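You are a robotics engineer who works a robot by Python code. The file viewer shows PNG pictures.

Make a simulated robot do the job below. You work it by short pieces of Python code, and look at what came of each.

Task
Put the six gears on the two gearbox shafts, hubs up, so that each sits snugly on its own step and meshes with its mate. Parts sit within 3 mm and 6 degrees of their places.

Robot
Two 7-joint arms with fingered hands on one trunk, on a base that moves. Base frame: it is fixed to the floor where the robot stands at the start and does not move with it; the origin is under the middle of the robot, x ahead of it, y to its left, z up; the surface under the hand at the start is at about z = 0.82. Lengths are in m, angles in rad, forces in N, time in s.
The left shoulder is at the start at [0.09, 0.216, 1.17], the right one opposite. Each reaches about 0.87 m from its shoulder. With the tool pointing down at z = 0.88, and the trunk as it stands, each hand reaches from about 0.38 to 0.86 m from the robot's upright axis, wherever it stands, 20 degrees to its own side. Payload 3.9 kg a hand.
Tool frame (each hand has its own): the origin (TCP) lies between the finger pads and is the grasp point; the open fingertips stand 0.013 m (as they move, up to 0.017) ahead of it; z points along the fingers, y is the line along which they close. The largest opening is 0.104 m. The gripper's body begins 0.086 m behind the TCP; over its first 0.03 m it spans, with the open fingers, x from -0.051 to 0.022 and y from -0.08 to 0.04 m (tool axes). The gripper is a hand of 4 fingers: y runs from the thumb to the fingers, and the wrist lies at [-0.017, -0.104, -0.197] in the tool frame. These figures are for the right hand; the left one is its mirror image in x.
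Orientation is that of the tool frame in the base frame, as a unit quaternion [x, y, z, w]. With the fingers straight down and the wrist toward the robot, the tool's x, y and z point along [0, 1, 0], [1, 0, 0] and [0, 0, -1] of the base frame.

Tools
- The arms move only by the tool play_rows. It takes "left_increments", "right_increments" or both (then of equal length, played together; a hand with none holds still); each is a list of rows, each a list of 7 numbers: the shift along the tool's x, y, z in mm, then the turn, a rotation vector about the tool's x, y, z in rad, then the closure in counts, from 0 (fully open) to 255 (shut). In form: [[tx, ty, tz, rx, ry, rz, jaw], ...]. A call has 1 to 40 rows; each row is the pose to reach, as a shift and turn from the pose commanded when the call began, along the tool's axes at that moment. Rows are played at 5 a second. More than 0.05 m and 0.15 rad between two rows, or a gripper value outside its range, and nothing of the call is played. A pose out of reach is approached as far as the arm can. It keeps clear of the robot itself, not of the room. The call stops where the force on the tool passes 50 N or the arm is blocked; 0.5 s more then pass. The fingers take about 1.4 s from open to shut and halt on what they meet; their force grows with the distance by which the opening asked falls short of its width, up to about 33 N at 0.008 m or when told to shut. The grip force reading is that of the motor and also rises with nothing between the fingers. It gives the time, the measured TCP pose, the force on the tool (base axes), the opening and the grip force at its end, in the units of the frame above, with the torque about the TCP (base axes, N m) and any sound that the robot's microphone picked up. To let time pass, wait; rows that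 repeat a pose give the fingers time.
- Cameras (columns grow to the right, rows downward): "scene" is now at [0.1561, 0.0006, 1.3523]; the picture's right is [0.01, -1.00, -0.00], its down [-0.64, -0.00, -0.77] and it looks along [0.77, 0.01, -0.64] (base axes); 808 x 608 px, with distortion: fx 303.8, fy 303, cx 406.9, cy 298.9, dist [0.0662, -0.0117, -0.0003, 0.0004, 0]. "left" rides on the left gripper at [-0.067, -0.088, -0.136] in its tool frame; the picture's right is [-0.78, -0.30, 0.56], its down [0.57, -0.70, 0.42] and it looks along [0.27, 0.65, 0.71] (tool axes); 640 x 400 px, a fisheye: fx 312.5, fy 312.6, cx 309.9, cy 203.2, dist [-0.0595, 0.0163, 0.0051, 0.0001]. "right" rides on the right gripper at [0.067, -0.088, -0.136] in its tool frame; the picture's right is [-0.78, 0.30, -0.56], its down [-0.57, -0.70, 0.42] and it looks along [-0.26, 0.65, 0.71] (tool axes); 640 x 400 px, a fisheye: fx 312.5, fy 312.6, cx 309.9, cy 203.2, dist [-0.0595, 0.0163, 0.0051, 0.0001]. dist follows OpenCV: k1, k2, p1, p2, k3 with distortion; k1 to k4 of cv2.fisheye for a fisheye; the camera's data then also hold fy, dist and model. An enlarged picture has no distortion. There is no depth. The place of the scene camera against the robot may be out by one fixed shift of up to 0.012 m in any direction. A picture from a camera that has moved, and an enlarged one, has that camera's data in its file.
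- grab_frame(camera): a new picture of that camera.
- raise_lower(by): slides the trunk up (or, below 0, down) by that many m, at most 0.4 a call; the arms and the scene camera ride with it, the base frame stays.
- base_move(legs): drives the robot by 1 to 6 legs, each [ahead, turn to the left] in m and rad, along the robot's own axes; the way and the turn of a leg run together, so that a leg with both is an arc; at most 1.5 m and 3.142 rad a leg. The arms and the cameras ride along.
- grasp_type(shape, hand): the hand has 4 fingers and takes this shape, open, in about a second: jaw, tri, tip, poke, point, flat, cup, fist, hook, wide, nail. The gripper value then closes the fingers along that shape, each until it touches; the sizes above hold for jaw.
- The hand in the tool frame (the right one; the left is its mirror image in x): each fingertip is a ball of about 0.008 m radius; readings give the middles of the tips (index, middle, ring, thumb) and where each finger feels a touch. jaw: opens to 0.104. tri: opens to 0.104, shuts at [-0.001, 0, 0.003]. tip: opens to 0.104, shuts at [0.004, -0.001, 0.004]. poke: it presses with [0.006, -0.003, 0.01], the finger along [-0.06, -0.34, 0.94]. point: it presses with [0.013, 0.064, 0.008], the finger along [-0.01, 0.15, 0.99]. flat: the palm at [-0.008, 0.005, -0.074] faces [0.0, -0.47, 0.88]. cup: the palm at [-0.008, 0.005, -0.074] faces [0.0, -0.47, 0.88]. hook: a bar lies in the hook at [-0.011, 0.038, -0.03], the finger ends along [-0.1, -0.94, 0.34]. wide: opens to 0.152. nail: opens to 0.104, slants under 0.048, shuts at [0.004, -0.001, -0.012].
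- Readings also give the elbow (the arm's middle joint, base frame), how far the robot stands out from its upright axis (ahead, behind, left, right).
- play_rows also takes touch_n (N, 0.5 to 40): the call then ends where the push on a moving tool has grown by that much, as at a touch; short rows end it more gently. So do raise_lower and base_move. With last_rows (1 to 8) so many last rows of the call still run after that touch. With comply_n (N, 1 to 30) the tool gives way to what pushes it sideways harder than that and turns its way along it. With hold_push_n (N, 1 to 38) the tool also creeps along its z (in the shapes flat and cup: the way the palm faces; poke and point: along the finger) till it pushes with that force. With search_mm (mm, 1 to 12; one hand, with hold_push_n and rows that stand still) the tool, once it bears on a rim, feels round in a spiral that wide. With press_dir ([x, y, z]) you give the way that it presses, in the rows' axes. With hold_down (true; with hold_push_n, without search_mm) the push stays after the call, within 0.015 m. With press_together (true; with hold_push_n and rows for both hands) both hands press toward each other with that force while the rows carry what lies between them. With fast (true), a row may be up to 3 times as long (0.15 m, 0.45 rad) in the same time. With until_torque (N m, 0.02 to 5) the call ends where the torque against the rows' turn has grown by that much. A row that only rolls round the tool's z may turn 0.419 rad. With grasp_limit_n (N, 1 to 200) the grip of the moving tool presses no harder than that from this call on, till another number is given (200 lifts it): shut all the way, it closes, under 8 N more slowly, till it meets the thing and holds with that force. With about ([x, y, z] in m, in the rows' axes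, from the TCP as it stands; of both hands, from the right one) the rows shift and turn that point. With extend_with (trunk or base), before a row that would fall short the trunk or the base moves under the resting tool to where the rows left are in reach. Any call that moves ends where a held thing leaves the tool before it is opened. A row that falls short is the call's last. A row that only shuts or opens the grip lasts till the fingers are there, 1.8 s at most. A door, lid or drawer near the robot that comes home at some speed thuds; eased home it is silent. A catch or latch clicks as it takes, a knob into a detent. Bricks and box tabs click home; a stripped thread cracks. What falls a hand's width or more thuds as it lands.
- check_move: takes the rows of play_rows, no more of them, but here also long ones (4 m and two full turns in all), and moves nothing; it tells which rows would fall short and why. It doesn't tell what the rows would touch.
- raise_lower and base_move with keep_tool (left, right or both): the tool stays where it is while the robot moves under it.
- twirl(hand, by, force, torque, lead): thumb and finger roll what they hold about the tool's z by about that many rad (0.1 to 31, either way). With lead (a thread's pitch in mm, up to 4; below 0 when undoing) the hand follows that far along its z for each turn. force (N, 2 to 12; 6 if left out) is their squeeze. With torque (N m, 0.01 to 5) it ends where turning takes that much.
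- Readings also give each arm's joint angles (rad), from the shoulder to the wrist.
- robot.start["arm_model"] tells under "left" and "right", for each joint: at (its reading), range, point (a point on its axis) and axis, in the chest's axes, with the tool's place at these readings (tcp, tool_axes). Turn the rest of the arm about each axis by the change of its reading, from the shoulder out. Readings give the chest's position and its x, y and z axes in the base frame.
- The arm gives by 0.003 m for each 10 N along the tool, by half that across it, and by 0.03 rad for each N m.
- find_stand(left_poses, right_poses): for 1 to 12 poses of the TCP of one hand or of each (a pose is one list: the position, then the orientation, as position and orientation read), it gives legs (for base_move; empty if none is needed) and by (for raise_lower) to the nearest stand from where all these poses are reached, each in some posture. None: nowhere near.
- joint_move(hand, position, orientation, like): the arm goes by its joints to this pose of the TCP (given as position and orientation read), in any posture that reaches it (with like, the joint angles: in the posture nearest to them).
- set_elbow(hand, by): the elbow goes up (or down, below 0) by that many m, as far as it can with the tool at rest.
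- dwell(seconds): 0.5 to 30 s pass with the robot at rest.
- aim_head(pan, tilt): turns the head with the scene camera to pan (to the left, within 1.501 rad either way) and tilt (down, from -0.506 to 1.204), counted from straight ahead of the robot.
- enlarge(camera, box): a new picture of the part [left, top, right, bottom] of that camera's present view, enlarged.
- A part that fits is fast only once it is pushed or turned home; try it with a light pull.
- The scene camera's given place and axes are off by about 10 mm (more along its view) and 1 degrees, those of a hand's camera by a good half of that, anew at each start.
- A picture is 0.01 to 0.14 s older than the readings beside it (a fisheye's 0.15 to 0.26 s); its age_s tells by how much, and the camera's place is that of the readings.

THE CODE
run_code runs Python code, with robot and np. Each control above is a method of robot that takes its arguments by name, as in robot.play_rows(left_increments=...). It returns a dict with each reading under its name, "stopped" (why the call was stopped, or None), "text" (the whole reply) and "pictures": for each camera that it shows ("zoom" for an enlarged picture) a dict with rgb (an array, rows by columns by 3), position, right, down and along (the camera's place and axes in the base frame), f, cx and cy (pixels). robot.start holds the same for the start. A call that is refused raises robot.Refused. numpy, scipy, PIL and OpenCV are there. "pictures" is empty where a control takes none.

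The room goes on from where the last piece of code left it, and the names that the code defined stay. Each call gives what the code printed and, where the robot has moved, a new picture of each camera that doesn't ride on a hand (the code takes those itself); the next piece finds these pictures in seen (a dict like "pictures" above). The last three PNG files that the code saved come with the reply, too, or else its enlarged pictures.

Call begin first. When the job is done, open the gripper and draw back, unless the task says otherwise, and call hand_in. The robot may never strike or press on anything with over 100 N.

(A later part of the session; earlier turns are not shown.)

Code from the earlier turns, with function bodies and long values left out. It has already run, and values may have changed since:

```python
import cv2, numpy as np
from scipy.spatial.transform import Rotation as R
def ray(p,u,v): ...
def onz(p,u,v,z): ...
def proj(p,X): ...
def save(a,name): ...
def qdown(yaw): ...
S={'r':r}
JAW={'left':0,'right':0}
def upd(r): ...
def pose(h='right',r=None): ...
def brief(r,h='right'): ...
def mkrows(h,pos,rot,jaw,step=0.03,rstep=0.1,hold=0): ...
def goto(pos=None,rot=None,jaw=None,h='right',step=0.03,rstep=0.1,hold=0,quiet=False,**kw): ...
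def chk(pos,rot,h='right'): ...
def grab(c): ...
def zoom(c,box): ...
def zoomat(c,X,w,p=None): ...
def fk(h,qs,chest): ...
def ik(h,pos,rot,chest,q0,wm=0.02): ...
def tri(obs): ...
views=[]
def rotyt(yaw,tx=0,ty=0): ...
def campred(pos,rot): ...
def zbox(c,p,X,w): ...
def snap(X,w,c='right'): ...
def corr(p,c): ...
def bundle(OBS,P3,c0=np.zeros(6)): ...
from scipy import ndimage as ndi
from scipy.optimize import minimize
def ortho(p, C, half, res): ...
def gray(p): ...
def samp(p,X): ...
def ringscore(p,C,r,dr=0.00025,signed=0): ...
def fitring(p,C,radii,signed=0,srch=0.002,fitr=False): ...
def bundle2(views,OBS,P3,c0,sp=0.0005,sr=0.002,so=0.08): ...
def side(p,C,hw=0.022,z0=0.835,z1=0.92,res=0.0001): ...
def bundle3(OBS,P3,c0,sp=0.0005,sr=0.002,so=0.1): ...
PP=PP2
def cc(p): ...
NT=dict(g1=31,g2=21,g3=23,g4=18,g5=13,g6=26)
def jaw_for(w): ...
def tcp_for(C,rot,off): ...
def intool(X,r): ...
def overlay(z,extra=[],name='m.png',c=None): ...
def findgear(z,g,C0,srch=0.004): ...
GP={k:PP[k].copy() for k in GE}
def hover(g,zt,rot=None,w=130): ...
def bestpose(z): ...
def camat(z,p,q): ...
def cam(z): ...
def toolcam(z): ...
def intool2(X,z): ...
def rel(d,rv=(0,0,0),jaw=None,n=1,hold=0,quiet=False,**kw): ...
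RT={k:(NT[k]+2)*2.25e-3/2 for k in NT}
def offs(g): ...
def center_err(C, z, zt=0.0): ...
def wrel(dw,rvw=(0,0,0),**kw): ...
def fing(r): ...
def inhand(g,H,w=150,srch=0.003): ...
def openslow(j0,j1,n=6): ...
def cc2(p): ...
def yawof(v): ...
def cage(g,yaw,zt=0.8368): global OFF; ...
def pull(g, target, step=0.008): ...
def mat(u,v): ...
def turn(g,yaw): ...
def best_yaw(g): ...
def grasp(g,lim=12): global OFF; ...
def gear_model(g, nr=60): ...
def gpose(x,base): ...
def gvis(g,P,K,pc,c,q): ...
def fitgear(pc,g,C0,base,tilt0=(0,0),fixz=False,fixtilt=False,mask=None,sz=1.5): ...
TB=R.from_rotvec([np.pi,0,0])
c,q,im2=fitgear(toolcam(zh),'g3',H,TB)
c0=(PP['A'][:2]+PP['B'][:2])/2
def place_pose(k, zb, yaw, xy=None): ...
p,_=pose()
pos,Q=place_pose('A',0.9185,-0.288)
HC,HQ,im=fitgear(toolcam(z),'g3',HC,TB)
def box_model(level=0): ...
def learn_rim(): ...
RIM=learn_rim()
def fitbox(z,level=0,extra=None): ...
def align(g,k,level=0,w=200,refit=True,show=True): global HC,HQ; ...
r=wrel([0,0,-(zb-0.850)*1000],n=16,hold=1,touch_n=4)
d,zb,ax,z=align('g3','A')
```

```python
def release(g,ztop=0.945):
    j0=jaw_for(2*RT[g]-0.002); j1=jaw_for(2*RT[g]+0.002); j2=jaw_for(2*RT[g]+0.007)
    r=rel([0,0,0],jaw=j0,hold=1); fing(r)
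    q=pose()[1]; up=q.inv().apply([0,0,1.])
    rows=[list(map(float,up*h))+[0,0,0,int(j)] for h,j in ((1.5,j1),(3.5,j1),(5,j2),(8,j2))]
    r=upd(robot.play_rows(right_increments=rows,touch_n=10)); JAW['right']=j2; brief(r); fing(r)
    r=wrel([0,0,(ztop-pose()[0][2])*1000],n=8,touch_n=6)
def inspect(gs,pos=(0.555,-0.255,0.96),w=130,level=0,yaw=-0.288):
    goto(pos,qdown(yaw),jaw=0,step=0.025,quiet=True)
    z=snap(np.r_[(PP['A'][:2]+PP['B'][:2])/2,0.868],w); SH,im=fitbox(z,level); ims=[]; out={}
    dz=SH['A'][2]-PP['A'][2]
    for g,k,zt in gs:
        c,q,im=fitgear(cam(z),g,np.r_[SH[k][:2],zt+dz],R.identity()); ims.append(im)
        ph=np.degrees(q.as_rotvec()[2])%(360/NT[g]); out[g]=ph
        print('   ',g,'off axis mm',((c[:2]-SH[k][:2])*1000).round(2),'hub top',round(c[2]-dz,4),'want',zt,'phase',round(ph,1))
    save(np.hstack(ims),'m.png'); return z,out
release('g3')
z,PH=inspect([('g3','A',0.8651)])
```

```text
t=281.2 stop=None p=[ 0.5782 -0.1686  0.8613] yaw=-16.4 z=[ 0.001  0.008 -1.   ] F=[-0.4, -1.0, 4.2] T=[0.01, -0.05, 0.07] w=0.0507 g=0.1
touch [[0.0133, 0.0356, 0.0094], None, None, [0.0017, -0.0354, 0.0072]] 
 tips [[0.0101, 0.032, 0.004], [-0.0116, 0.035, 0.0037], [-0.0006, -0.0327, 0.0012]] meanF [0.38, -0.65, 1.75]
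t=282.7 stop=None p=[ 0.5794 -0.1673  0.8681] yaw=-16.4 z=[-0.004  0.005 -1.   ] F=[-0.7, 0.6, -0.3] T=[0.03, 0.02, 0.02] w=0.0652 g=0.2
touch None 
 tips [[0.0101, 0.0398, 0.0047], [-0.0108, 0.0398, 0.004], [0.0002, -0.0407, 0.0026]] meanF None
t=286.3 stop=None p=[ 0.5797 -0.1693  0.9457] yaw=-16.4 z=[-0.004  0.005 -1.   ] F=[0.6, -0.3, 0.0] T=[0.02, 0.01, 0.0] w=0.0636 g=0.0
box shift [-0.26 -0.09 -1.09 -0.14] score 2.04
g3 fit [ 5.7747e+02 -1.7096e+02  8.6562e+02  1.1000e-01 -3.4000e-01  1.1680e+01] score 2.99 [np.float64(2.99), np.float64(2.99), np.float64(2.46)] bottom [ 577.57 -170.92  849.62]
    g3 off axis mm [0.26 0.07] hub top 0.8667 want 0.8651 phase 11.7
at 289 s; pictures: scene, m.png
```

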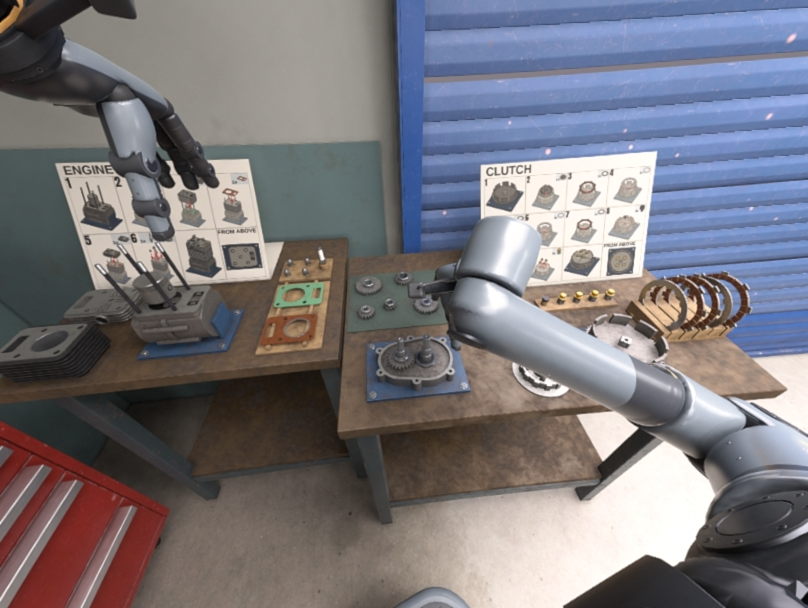

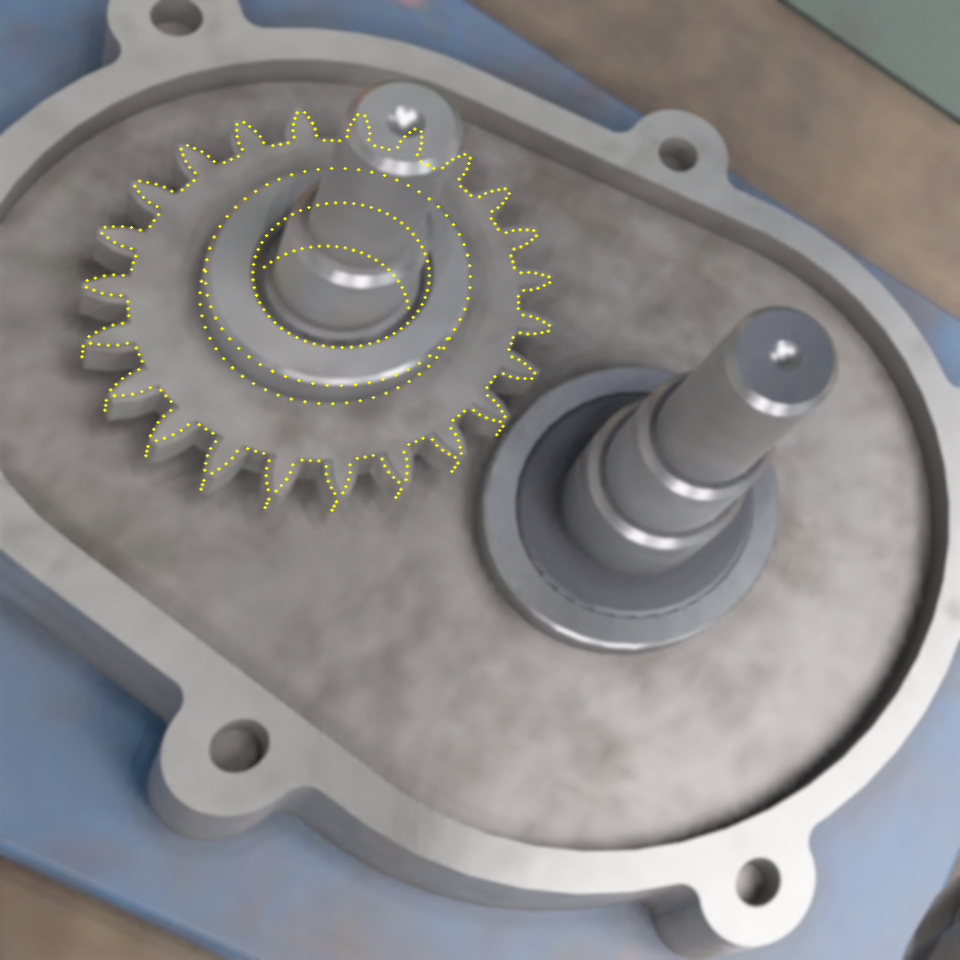

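```python
SEAT={1:0.8503,2:0.8668,3:0.8835}
goto([0.66,-0.28,0.95],quiet=True)
w6=mat(38,165); print(w6)
cage('g6',yawof(w6-GP['g6'][:2]))
r=rel([0,0,0],jaw=255,hold=4,grasp_limit_n=4); fing(r)
p,q=pose(); d=np.r_[w6-GP['g6'][:2],0]
r=goto(p+d,q,step=0.008,hold=1,touch_n=8); fing(r)
z=snap(np.r_[w6,0.8388],150); C,s,dr=findgear(z,'g6',np.r_[w6,0.8388],srch=0.007); print(C,s,dr); GP['g6']=C
rel([0,0,0],jaw=jaw_for(2*RT['g6']+0.006),hold=1); wrel([0,0,40],n=4)
```

```text
[ 0.8039825 -0.368602 ]
far [ 0.7216 -0.2939  0.8388] 6.09 0.09
t=297.3 stop=None p=[ 0.7222 -0.2932  0.8567] yaw=-42.0 z=[-0.001  0.006 -1.   ] F=[0.0, 0.8, -0.5] T=[0.0, 0.01, 0.0] w=0.0701 g=0.1
g6 [ 0.7218 -0.2942  0.8388] score 5.74 dr 0.17 in tool [-1.1  0.5 17.9]
t=302.0 stop=stopped in row 10 (right hand): the force on the tool changed by as much as was asked; the commanded pose now lies on the row's line, as far along as the tool got p=[ 0.7201 -0.2937  0.8365] yaw=-42.0 z=[ 0.     0.004 -1.   ] F=[-0.3, 0.4, 1.1] T=[-0.06, -0.06, 0.01] w=0.0705 g=0.1
touch [None, [-0.0139, 0.0424, 0.013], None, None] 
 tips [[0.0108, 0.0407, 0.0033], [-0.0111, 0.0422, 0.0039], [0.0006, -0.0429, 0.0033]] meanF None
t=304.6 stop=None p=[ 0.7204 -0.294   0.8365] yaw=-42.1 z=[ 0.002  0.005 -1.   ] F=[0.4, -1.3, 0.1] T=[-0.01, 0.02, 0.0] w=0.0574 g=4.3
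touch [[0.0061, 0.0309, 0.005], [-0.0087, 0.0306, 0.004], None, [0.0021, -0.03, 0.005]] 
 tips [[0.0101, 0.0353, 0.0029], [-0.0108, 0.0355, 0.0039], [-0.0006, -0.0379, 0.0032]] meanF [0.67, -0.69, 0.87]
t=309.8 stop=None p=[ 0.8035 -0.3691  0.8359] yaw=-42.1 z=[-0.001  0.006 -1.   ] F=[-0.7, 0.5, 1.3] T=[0.0, 0.03, -0.01] w=0.0565 g=4.3
touch [[0.0092, 0.0275, 0.0053], [-0.0101, 0.0278, 0.0046], None, [0.0001, -0.0329, 0.0049]] 
 tips [[0.0095, 0.0343, 0.0036], [-0.0106, 0.0335, 0.0039], [-0.0006, -0.0393, 0.0032]] meanF None
[ 0.80039107 -0.3668975   0.8388    ] 3.162774955230851 0.00019713713158678387
t=313.2 stop=None p=[ 0.8033 -0.3694  0.8359] yaw=-42.1 z=[ 0.002  0.005 -1.   ] F=[1.1, 0.5, 1.4] T=[-0.02, -0.01, 0.01] w=0.0714 g=0.1
t=314.7 stop=None p=[ 0.8039 -0.3688  0.8756] yaw=-42.1 z=[ 0.002  0.005 -1.   ] F=[-0.9, -0.6, 0.5] T=[0.01, -0.03, 0.02] w=0.0706 g=0.1
at 315 s; pictures: scene, 377_zoom.png, 381_zoom.png, 389_zoom.png
```

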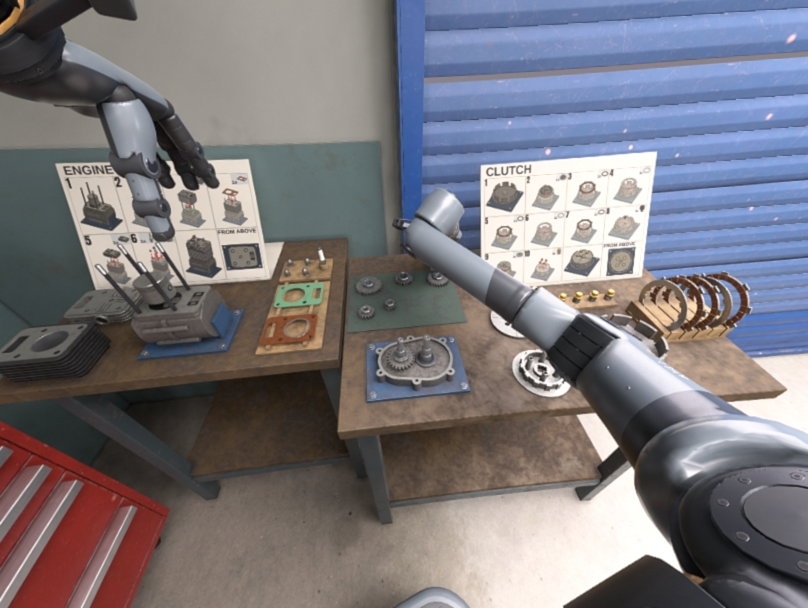

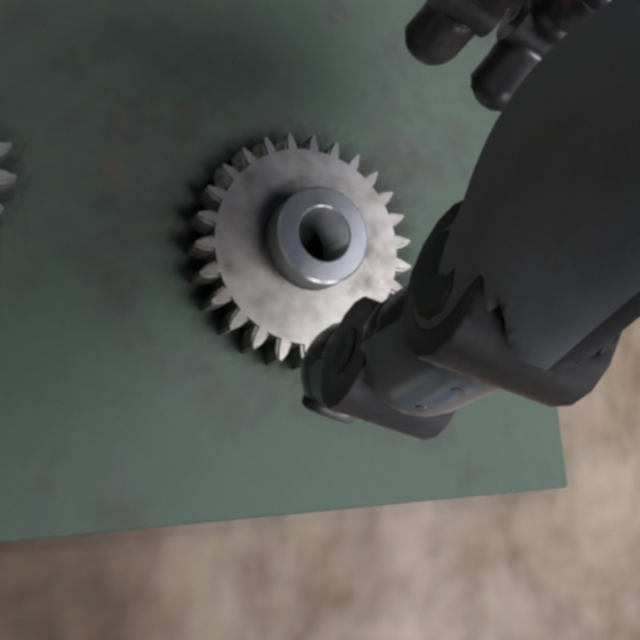

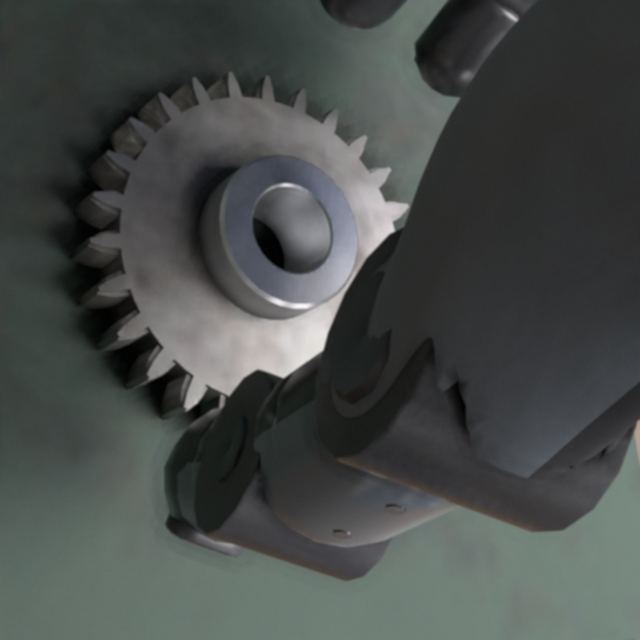

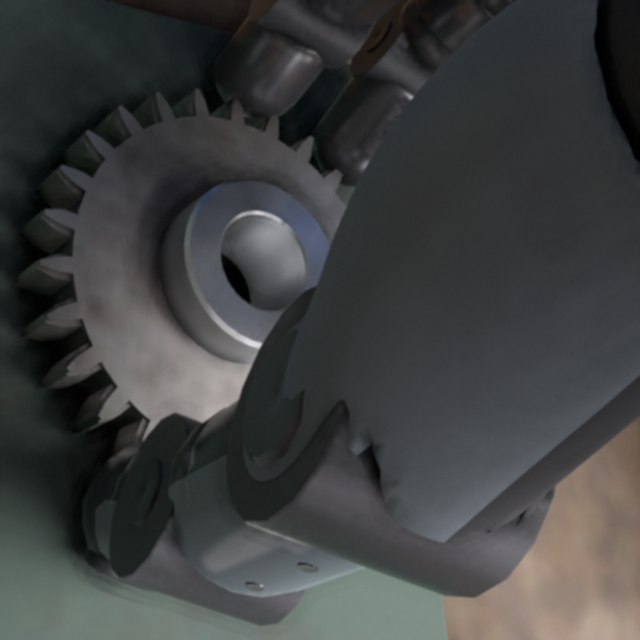

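```python
def tocorner(g,uv=(13,12),via=None):
    w=mat(*uv); first=via if via is not None else w+(GP[g][:2]-w)/np.linalg.norm(GP[g][:2]-w)*0.04
    cage(g,yawof(GP[g][:2]-first))
    pull(g,first)
    turn(g,yawof(GP[g][:2]-w))
    z=pull(g,w)
    wrel([0,0,28],n=3,quiet=True)
    goto(np.r_[GP[g][:2],0.872],qdown(best_yaw(g)),rstep=0.14,quiet=True)
    z=snap(GP[g],220); C,s,dr=findgear(z,g,GP[g]); GP[g]=C; print(C.round(4),round(s,2)); best_yaw(g); save(z['rgb'],'m.png')
tocorner('g2')
```

```text
far [ 0.8375 -0.2827  0.8388] 5.36 -0.19
t=322.9 stop=None p=[ 0.8383 -0.283   0.8594] yaw=19.5 z=[ 0.003 -0.002 -1.   ] F=[-0.1, -0.2, 0.0] T=[-0.03, 0.06, 0.01] w=0.0586 g=0.1
g2 [ 0.8392 -0.2818  0.8388] score 6.1 dr -0.04 in tool [ 0.9  1.2 20.6]
t=327.4 stop=stopped in row 10 (right hand): the force on the tool changed by as much as was asked; the commanded pose now lies on the row's line, as far along as the tool got p=[ 0.8392 -0.2818  0.8354] yaw=19.5 z=[ 0.003 -0.002 -1.   ] F=[0.3, -0.9, 0.3] T=[0.02, -0.05, -0.02] w=0.0583 g=0.0
touch [None, [-0.0097, 0.0362, 0.0129], None, None] 
 tips [[0.01, 0.0367, 0.0043], [-0.0108, 0.0367, 0.0038], [0.0004, -0.0379, 0.0031]] meanF None
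t=335.2 stop=None p=[ 0.6812 -0.3377  0.8384] yaw=19.5 z=[-0.003  0.002 -1.   ] F=[-0.2, -0.1, 0.4] T=[-0.03, 0.03, -0.04] w=0.0582 g=0.0
g2 [ 0.6861 -0.3367  0.8388] 4.81 mat coords [35.  42.9] tool [-1.9  5.2 -2.2]
t=340.2 stop=None p=[ 0.6448 -0.3502  0.836 ] yaw=19.0 z=[-0.001 -0.004 -1.   ] F=[0.7, 0.2, -0.3] T=[0.0, -0.02, 0.0] w=0.058 g=0.0
g2 [ 0.6486 -0.3478  0.8388] 5.58 mat coords [13.6 10.1] tool [ 0.4  4.6 -3.5]
mat coords 13.6 10.1 margin 7.8 yaw -74
[ 0.65   -0.345   0.8388] 8.16
mat coords 16.8 10.6 margin 5.9 yaw -77
at 348 s; pictures: scene, m.png
```

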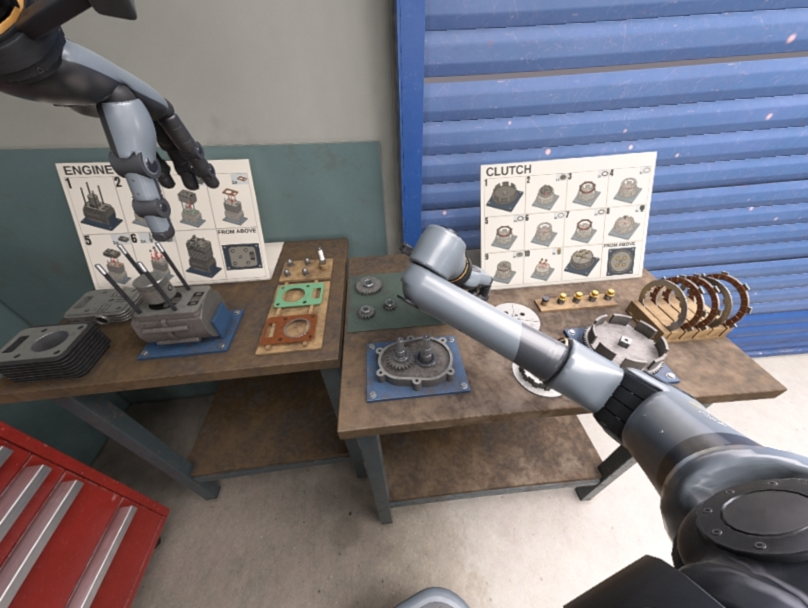

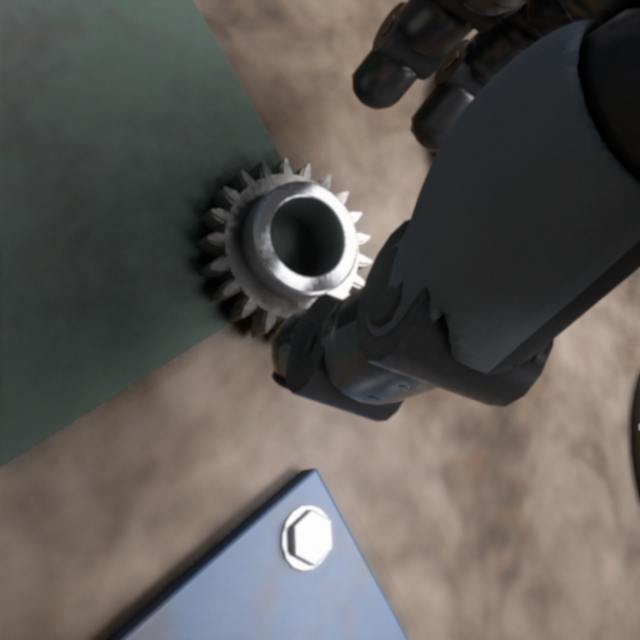

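```python
z,H0,H=grasp('g2')
HC,HQ,im=fitgear(toolcam(z),'g2',H,TB); save(im,'m.png')
```

```text
mat coords 16.8 10.6 margin 5.9 yaw -77
t=351.1 stop=None p=[ 0.6505 -0.3465  0.8559] yaw=-76.7 z=[-0.001 -0.006 -1.   ] F=[0.0, -0.1, 0.6] T=[-0.01, -0.02, 0.01] w=0.0583 g=0.1
g2 [ 0.6504 -0.347   0.8388] score 9.02 dr 0.17 in tool [-0.2  0.3 17.1]
t=355.8 stop=stopped in row 11 (right hand): the force on the tool changed by as much as was asked; the commanded pose now lies on the row's line, as far along as the tool got p=[ 0.649  -0.345   0.8327] yaw=-76.7 z=[-0.002 -0.004 -1.   ] F=[0.2, -0.9, 0.1] T=[0.03, -0.02, 0.05] w=0.058 g=0.0
touch [None, None, None, [0.0038, -0.0418, 0.0123]] 
 tips [[0.01, 0.0367, 0.0043], [-0.0109, 0.0364, 0.0039], [0.0004, -0.0379, 0.0031]] meanF None
t=357.2 stop=None p=[ 0.6492 -0.3448  0.8325] yaw=-76.7 z=[-0.002 -0.004 -1.   ] F=[0.4, 0.8, 2.8] T=[0.1, 0.01, 0.0] w=0.0578 g=0.0
touch [[0.0156, 0.0385, 0.0137], None, None, [0.0033, -0.0434, 0.0122]] 
 tips [[0.01, 0.0367, 0.0043], [-0.0109, 0.0364, 0.0039], [0.0004, -0.0379, 0.0031]] meanF [-0.11, -0.05, 2.56]
t=359.1 stop=None p=[ 0.6493 -0.3448  0.8329] yaw=-76.8 z=[ 0.    -0.004 -1.   ] F=[1.2, 1.4, 2.7] T=[0.12, 0.03, 0.01] w=0.0448 g=5.8
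touch [[0.009, 0.0251, 0.0048], [-0.0083, 0.0238, 0.0039], None, [0.0011, -0.03, 0.007]] 
 tips [[0.01, 0.0304, 0.0038], [-0.0121, 0.0294, 0.004], [0.0001, -0.0326, 0.0032]] meanF [-0.12, 0.56, 2.98]
t=360.3 stop=None p=[ 0.6493 -0.3446  0.8327] yaw=-76.8 z=[-0.001 -0.006 -1.   ] F=[0.8, 1.0, 2.9] T=[0.08, 0.01, -0.04] w=0.043 g=12.1
touch [[0.0086, 0.0248, 0.0035], [-0.0076, 0.0242, 0.0035], None, [-0.0003, -0.0274, 0.0057]] 
 tips [[0.01, 0.0304, 0.0038], [-0.0109, 0.0289, 0.0035], [-0.0002, -0.0307, 0.0034]] meanF [-0.09, 0.54, 2.57]
[ 0.6502 -0.3441  0.8388] 6.423035473918158 [ 0.3 -1.1 -7.5]
t=363.8 stop=None p=[ 0.651  -0.3456  0.8359] yaw=-76.7 z=[-0.001 -0.006 -1.   ] F=[1.1, 0.5, -1.3] T=[-0.03, 0.04, 0.03] w=0.0429 g=12.7
touch [[0.0088, 0.0251, 0.0037], [-0.009, 0.0241, 0.004], None, [-0.0011, -0.0249, 0.0027]] 
 tips [[0.01, 0.0304, 0.0038], [-0.0109, 0.0289, 0.0035], [-0.0007, -0.0304, 0.0037]] meanF [-0.02, 0.05, -0.82]
in hand [ 0.31 -1.03 -7.51] score 6.3 dr 0.05 w 0.0429 F [-0.07, 0.15, -0.88]
g2 fit [ 0.34 -0.82 -7.56  1.15  0.12 15.48] score 3.57 [np.float64(3.57), np.float64(3.56), np.float64(3.56)] bottom [ 0.37 -1.14  8.44]
at 365 s; pictures: scene, m.png
```

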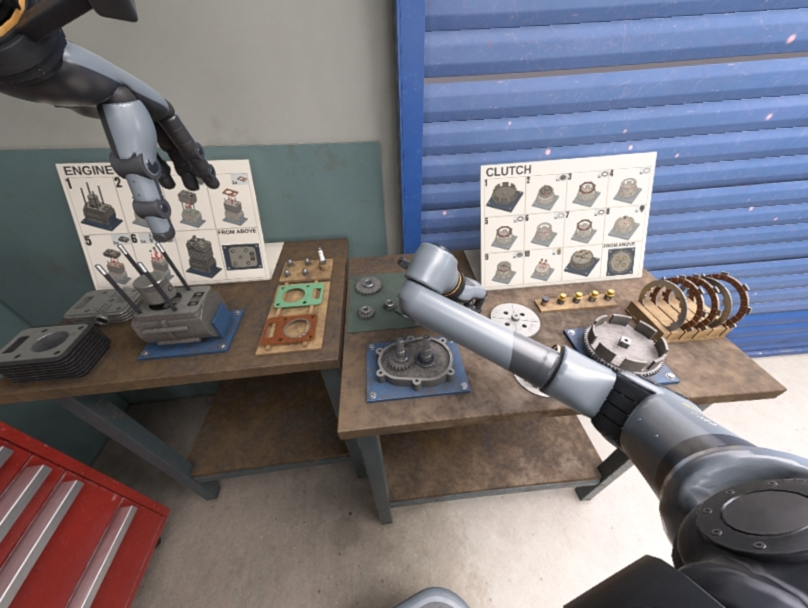

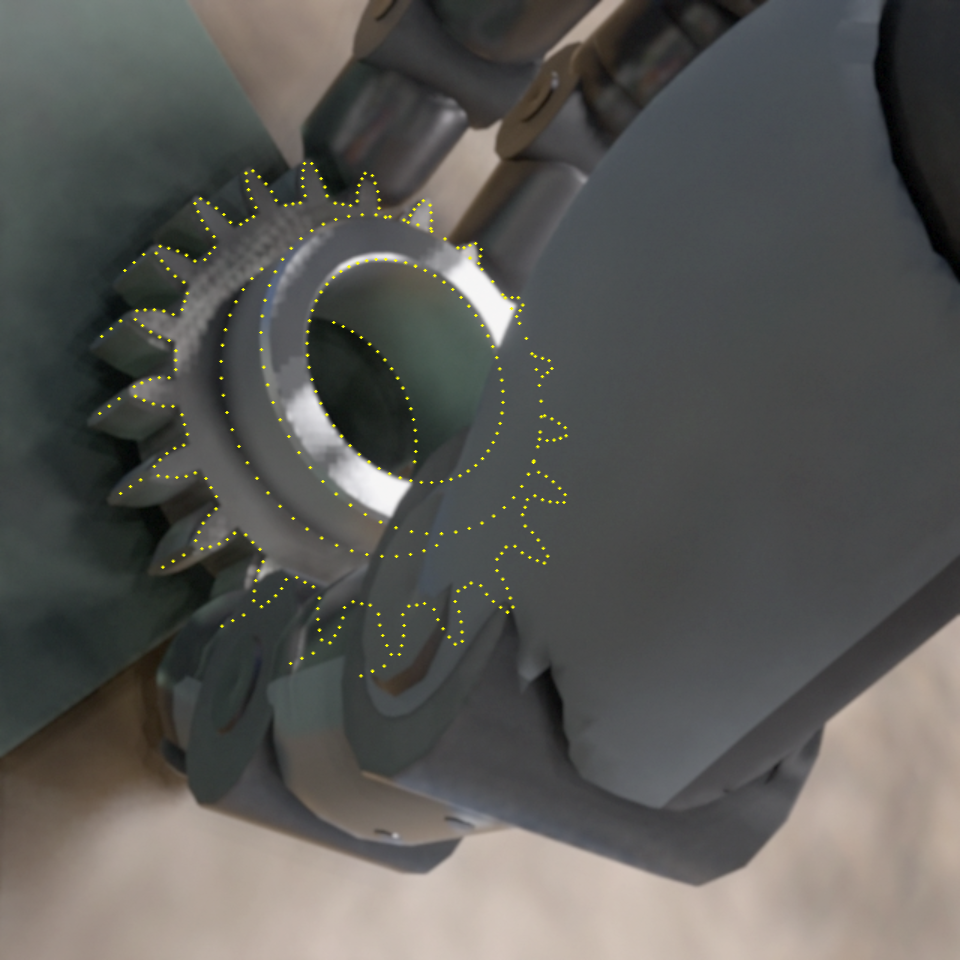

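```python
THAB=np.degrees(yawof(PP['B']-PP['A']))
def phase_of(q): v=q.apply([1.,0,0]); return np.degrees(np.arctan2(v[1],v[0]))
def mesh_turn(gB,phB,gA,phA):
    # degrees to turn gB (about world z) for a centred mesh
    fA=(THAB-phA)/(360/NT[gA]); fB=(THAB+180-phB)/(360/NT[gB])
    e=(fA+fB-0.5+0.5)%1-0.5
    return e*360/NT[gB]
def carry(g,k,mate=None,yaw=-0.288):
    if mate:
        pos,Q=place_pose(k,0.94,yaw); t=mesh_turn(g,phase_of(Q*HQ),mate,PH[mate]); yaw+=np.radians(t); print('mesh turn',round(t,2))
    p,_=pose(); goto([p[0],p[1],0.95],step=0.015,quiet=True)
    pos,Q=place_pose(k,0.94,yaw); goto(pos,Q,step=0.02,rstep=0.1,quiet=True)
    pos,Q=place_pose(k,0.919,yaw); goto(pos,Q,step=0.01,hold=2)
def check_mesh(g,mate,z,lv):
    pc=cam(z); SH,_=fitbox(z,1); dz=SH['A'][2]-PP['A'][2]
    c,q,im=fitgear(pc,mate,np.r_[SH['A'][:2],SEAT[lv]+0.016+dz],R.identity(),fixtilt=True); pa=phase_of(q)
    t=mesh_turn(g,phase_of(bestpose(z)[1]*HQ),mate,pa); print('mate phase',round(pa%(360/NT[mate]),1),'was',round(PH[mate],1),'turn needed',round(t,2)); save(im,'m2.png'); return t
carry('g2','B','g3')
d,zb,ax,z=align('g2','B',show=False)
r=wrel([d[0],d[1],0],hold=1,quiet=True)
r=wrel([0,0,-(zb-0.888)*1000],n=10,hold=1,touch_n=3)
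d,zb,ax,z=align('g2','B',w=230)
t=check_mesh('g2','g3',z,1)
```

```text
mesh turn 0.68
t=373.5 stop=None p=[ 0.5635 -0.2194  0.9278] yaw=-15.7 z=[ 0.019 -0.008 -1.   ] F=[1.2, -0.2, -0.8] T=[0.0, -0.01, 0.01] w=0.0413 g=11.7
g2 fit [ 1.15 -0.85 -6.98 -0.75  0.37 16.7 ] score 2.89 [np.float64(2.82), np.float64(2.82), np.float64(2.89)] bottom [ 1.26 -0.65  9.02]
box shift [ 0.12  0.55 -1.47  0.03] score 1.91
need xy [ 0.36 -0.18] gear bottom z 0.9192 axis [-0.034  0.004  0.999] F [-0.03, -0.28, -1.57] w 0.0413
t=380.0 stop=None p=[ 0.5636 -0.2201  0.8967] yaw=-15.7 z=[ 0.019 -0.008 -1.   ] F=[-0.3, 0.3, -2.1] T=[-0.02, 0.0, 0.0] w=0.0412 g=12.1
g2 fit [ 1.81 -0.71 -6.3  -0.74 -2.23 -1.11] score 2.77 [np.float64(2.77), np.float64(2.77), np.float64(2.76)] bottom [ 1.19 -0.5   9.69]
box shift [ 0.11 -1.08 -1.27  0.03] score 1.68
need xy [-0.08 -0.32] gear bottom z 0.8875 axis [-0.02   0.049  0.999] F [0.2, -0.09, -0.91] w 0.0409
box shift [ 0.15 -1.09 -1.32  0.03] score 2.43
g3 fit [ 577.5  -171.88  866.36    0.      0.     12.17] score 2.91 [np.float64(2.91), np.float64(2.91), np.float64(2.91)] bottom [ 577.5  -171.88  850.36]
mate phase 12.2 was 11.7 turn needed -1.19
at 382 s; pictures: scene, m.png, m2.png
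```

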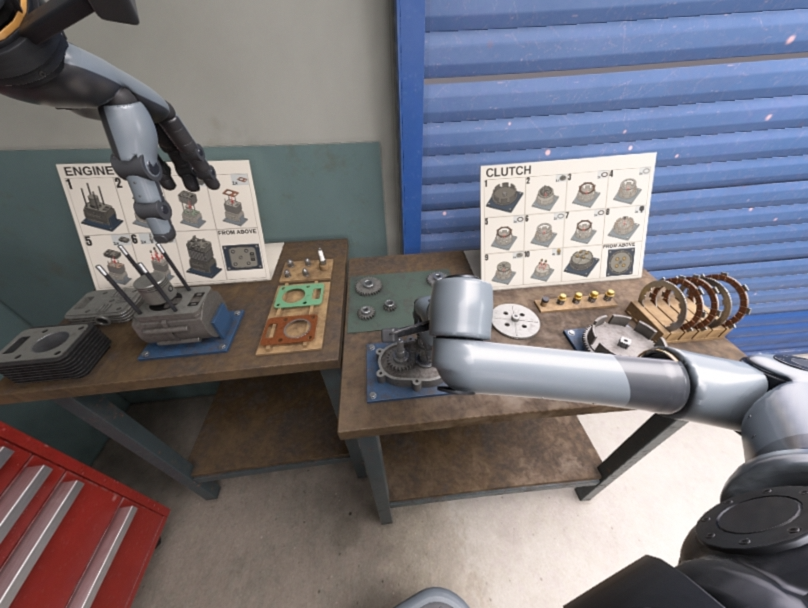

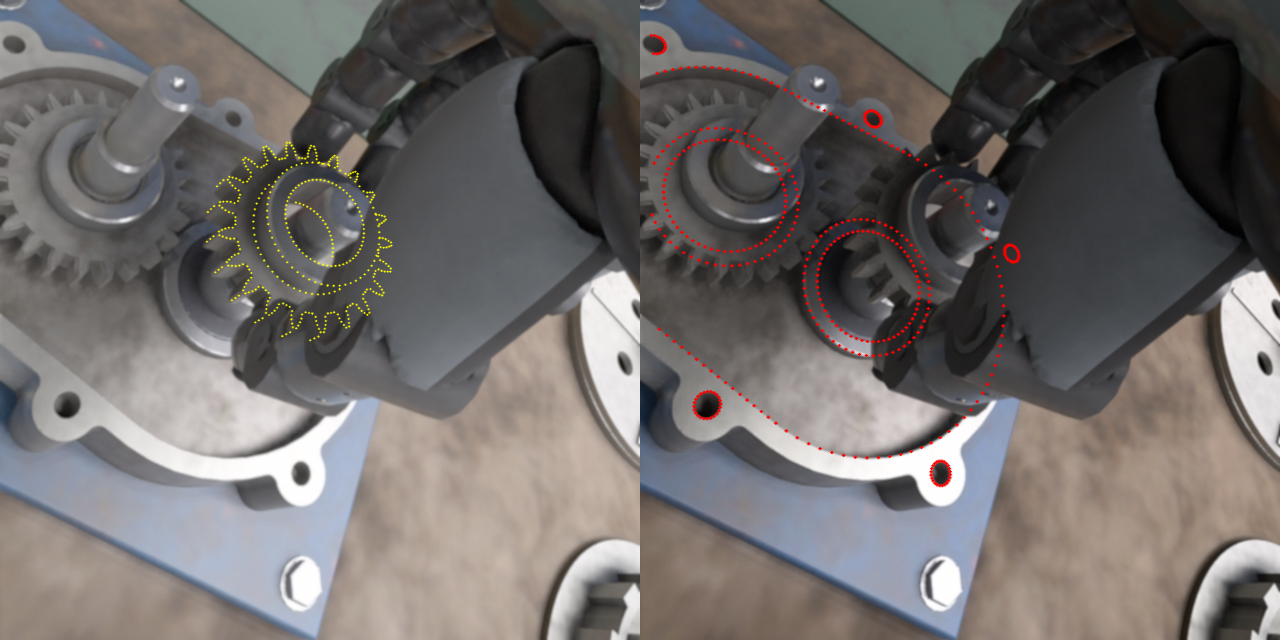

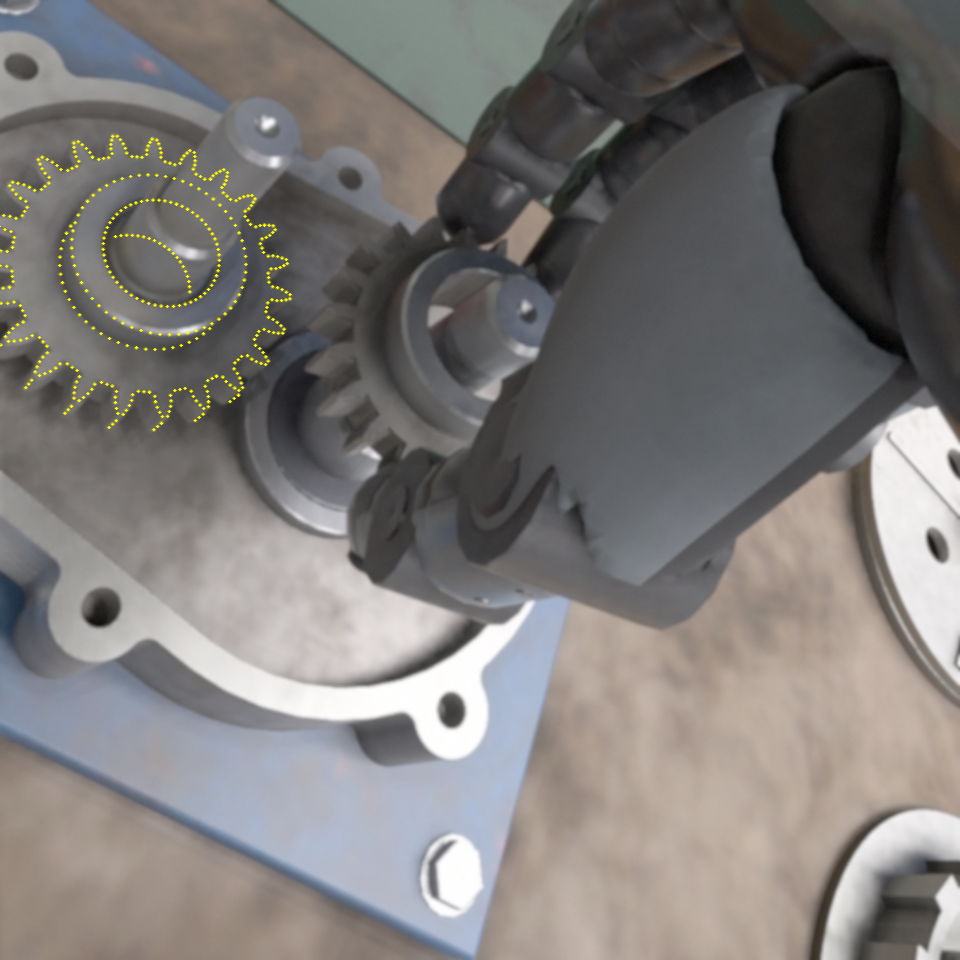

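```python
def refit(g,w=120):
    global HC,HQ
    p,q=pose(); z=snap(p+q.apply(HC)-[0,0,0.008],w); HC,HQ,im=fitgear(toolcam(z),g,HC,TB); save(im,'m2.png')
    ax=bestpose(z)[1].apply(HQ.apply([0,0,1.])); print('axis',ax.round(3),'w',z['r']['right_grip_width']); return ax
def level_it(ax,turn=0,d=(0,0),gain=1):
    q=pose()[1]; rv=np.cross(ax,[0,0,1.])*gain+[0,0,np.radians(turn)]
    return wrel([d[0],d[1],0],rv,hold=1,about=list(map(float,HC+HQ.apply([0,0,-0.016]))))
ax=refit('g2')
level_it(ax,t)
d,zb,ax,z=align('g2','B',w=220,refit=False,show=False)
wrel([d[0]*0.8,d[1]*0.8,0],quiet=True)
r=wrel([0,0,-(zb-0.870)*1000],n=8,hold=1,touch_n=3)
d,zb,ax,z=align('g2','B',w=230,refit=False)
t=check_mesh('g2','g3',z,1)
```

```text
g2 fit [ 1.41 -0.68 -6.3  -0.18  1.24  1.45] score 2.29 [np.float64(2.29), np.float64(2.17), np.float64(2.16)] bottom [ 1.76 -0.63  9.7 ]
axis [-0.027 -0.012  1.   ] w 0.0409
t=387.5 stop=None p=[ 0.5635 -0.22    0.8966] yaw=-16.8 z=[-0.011 -0.018 -1.   ] F=[0.4, -0.5, -1.1] T=[-0.02, 0.0, -0.03] w=0.0403 g=12.4
box shift [ 0.15 -0.78 -1.78  0.07] score 1.67
need xy [ 0.14 -0.84] gear bottom z 0.8871 axis [ 0.002 -0.001  1.   ] F [-0.15, -0.11, -0.76] w 0.041
t=392.4 stop=None p=[ 0.5641 -0.2206  0.8794] yaw=-16.8 z=[-0.01 -0.02 -1.  ] F=[0.2, -0.9, -0.1] T=[0.03, 0.0, 0.0] w=0.0408 g=12.4
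box shift [ 0.12 -0.35 -1.25  0.09] score 1.62
need xy [ 0.46 -0.05] gear bottom z 0.8701 axis [ 0.004 -0.002  1.   ] F [-0.42, 0.1, -0.55] w 0.0408
box shift [ 0.13 -0.28 -1.15  0.15] score 2.43
g3 fit [ 577.3  -170.91  866.74    0.      0.     12.18] score 2.96 [np.float64(2.96), np.float64(2.96), np.float64(2.96)] bottom [ 577.3  -170.91  850.74]
mate phase 12.2 was 11.7 turn needed -2.67
at 394 s; pictures: scene, m.png, m2.png
```

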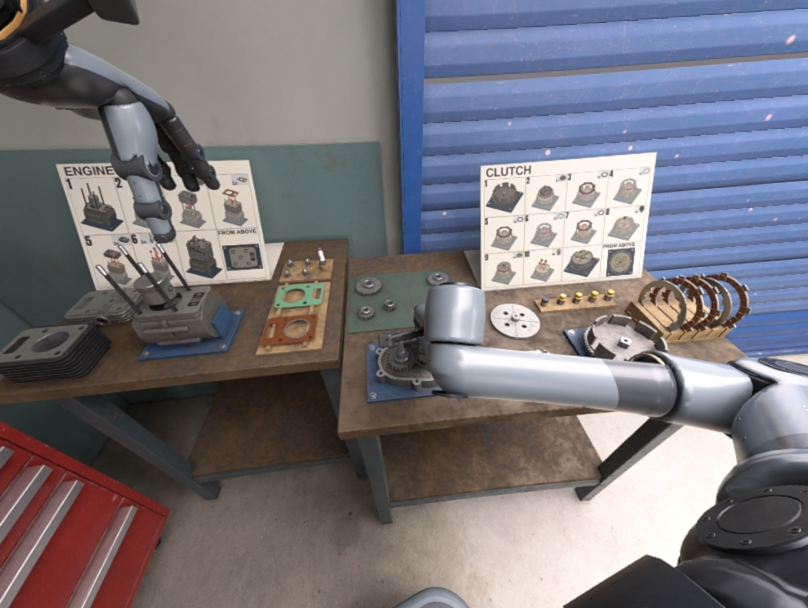

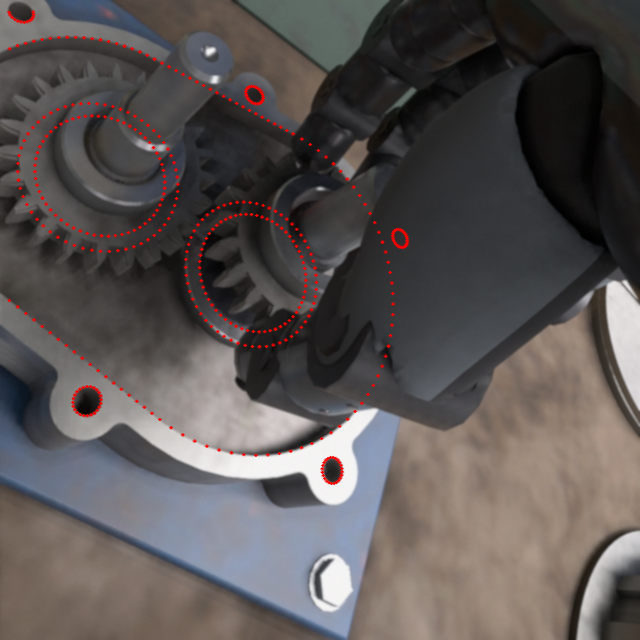

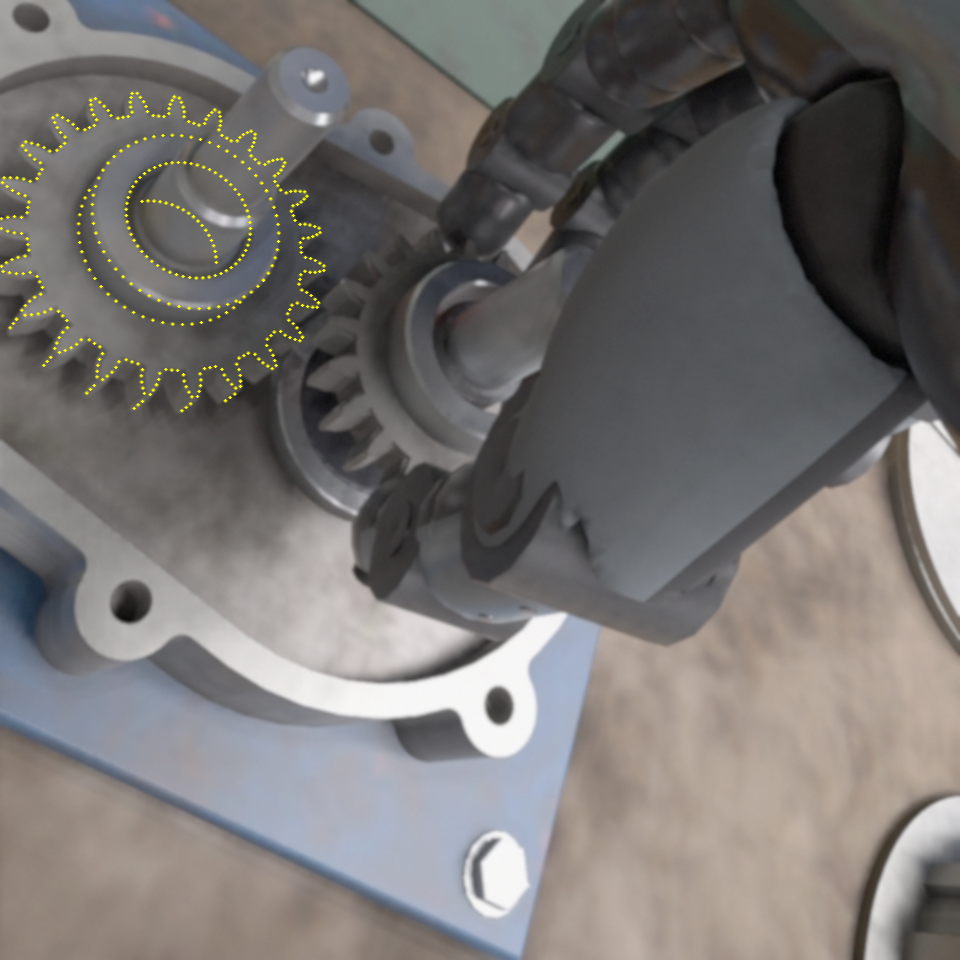

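```python
ax=refit('g2',w=130); fing(S['r'])
print(mesh_turn('g2',phase_of(pose()[1]*HQ),'g3',12.2))
```

```text
g2 fit [ 0.74 -0.31 -5.98  0.83 -0.15 15.81] score 2.27 [np.float64(2.13), np.float64(2.07), np.float64(2.27)] bottom [ 0.7  -0.55 10.02]
axis [0.028 0.017 0.999] w 0.0412
touch [[0.0087, 0.0253, 0.0042], [-0.0103, 0.0231, 0.0034], None, [-0.0012, -0.0256, 0.0034]] 
 tips [[0.0102, 0.0304, 0.0043], [-0.0111, 0.0273, 0.0033], [0.0, -0.0299, 0.0028]] meanF [-0.09, 0.14, -0.97]
0.10239823379307163
at 397 s; pictures: scene, m2.png
```

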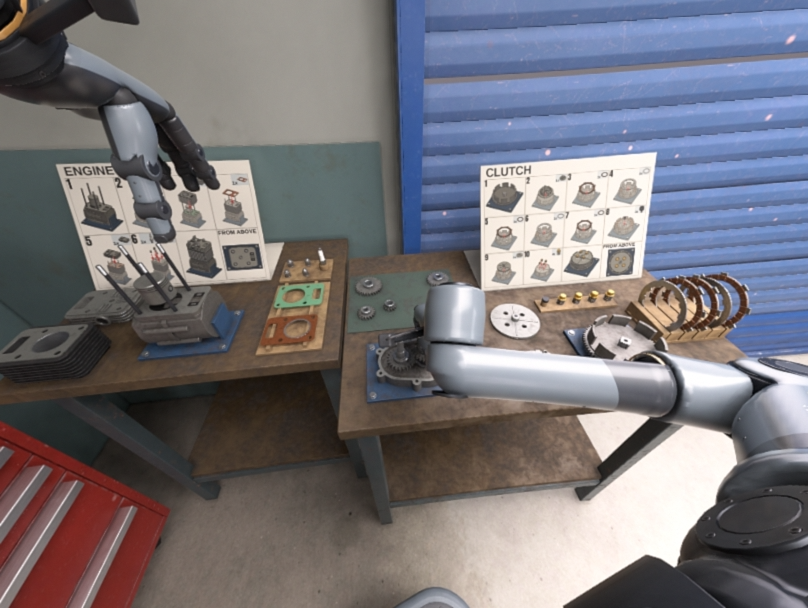

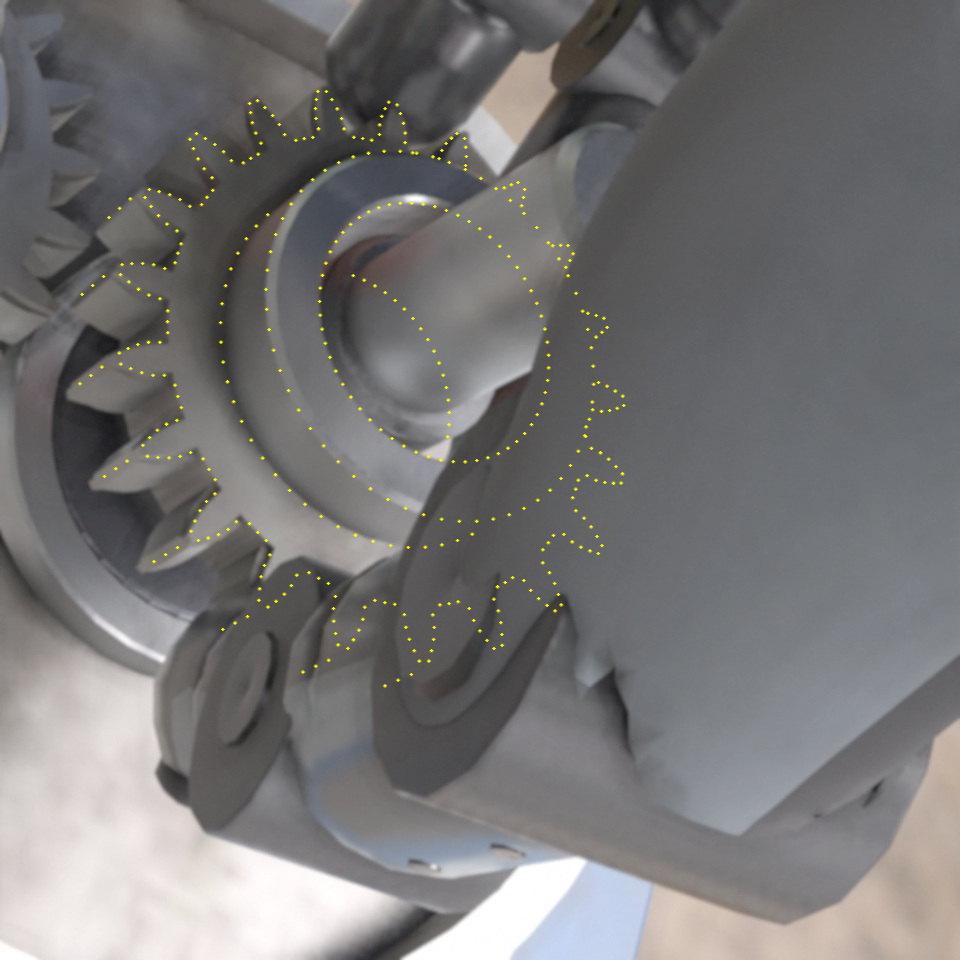

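```python
level_it(ax,0,gain=0.8)
d,zb,ax,z=align('g2','B',w=230,refit=False,show=False)
wrel([d[0]*0.7,d[1]*0.7,0],quiet=True)
r=wrel([0,0,-(zb-0.8495)*1000],n=18,hold=1,touch_n=4); fing(r)
d,zb,ax,z=align('g2','B',w=200,refit=False)
```

```text
t=400.2 stop=None p=[ 0.5637 -0.2208  0.8795] yaw=-16.9 z=[ 0.012 -0.009 -1.   ] F=[0.2, 1.0, -1.5] T=[0.01, -0.02, 0.03] w=0.0411 g=12.0
box shift [ 0.66 -0.23 -1.41 -0.04] score 1.64
need xy [0.84 1.23] gear bottom z 0.8699 axis [0.004 0.007 1.   ] F [-0.23, 0.08, -0.68] w 0.0412
t=407.1 stop=None p=[ 0.5638 -0.2188  0.8601] yaw=-16.9 z=[ 0.012 -0.009 -1.   ] F=[-0.7, -0.1, 1.1] T=[0.01, 0.04, 0.04] w=0.0423 g=11.8
touch [[0.0089, 0.0247, 0.0029], [-0.0109, 0.0225, 0.0031], None, [-0.0006, -0.0251, 0.0033]] 
 tips [[0.0102, 0.0304, 0.0043], [-0.0111, 0.0273, 0.0033], [-0.0003, -0.03, 0.0032]] meanF None
box shift [ 0.7  -0.17 -1.31  0.01] score 1.31
need xy [-0.3 -0.1] gear bottom z 0.85 axis [0.004 0.007 1.   ] F [-0.14, -0.46, 0.64] w 0.0424
at 409 s; pictures: scene, m.png
```

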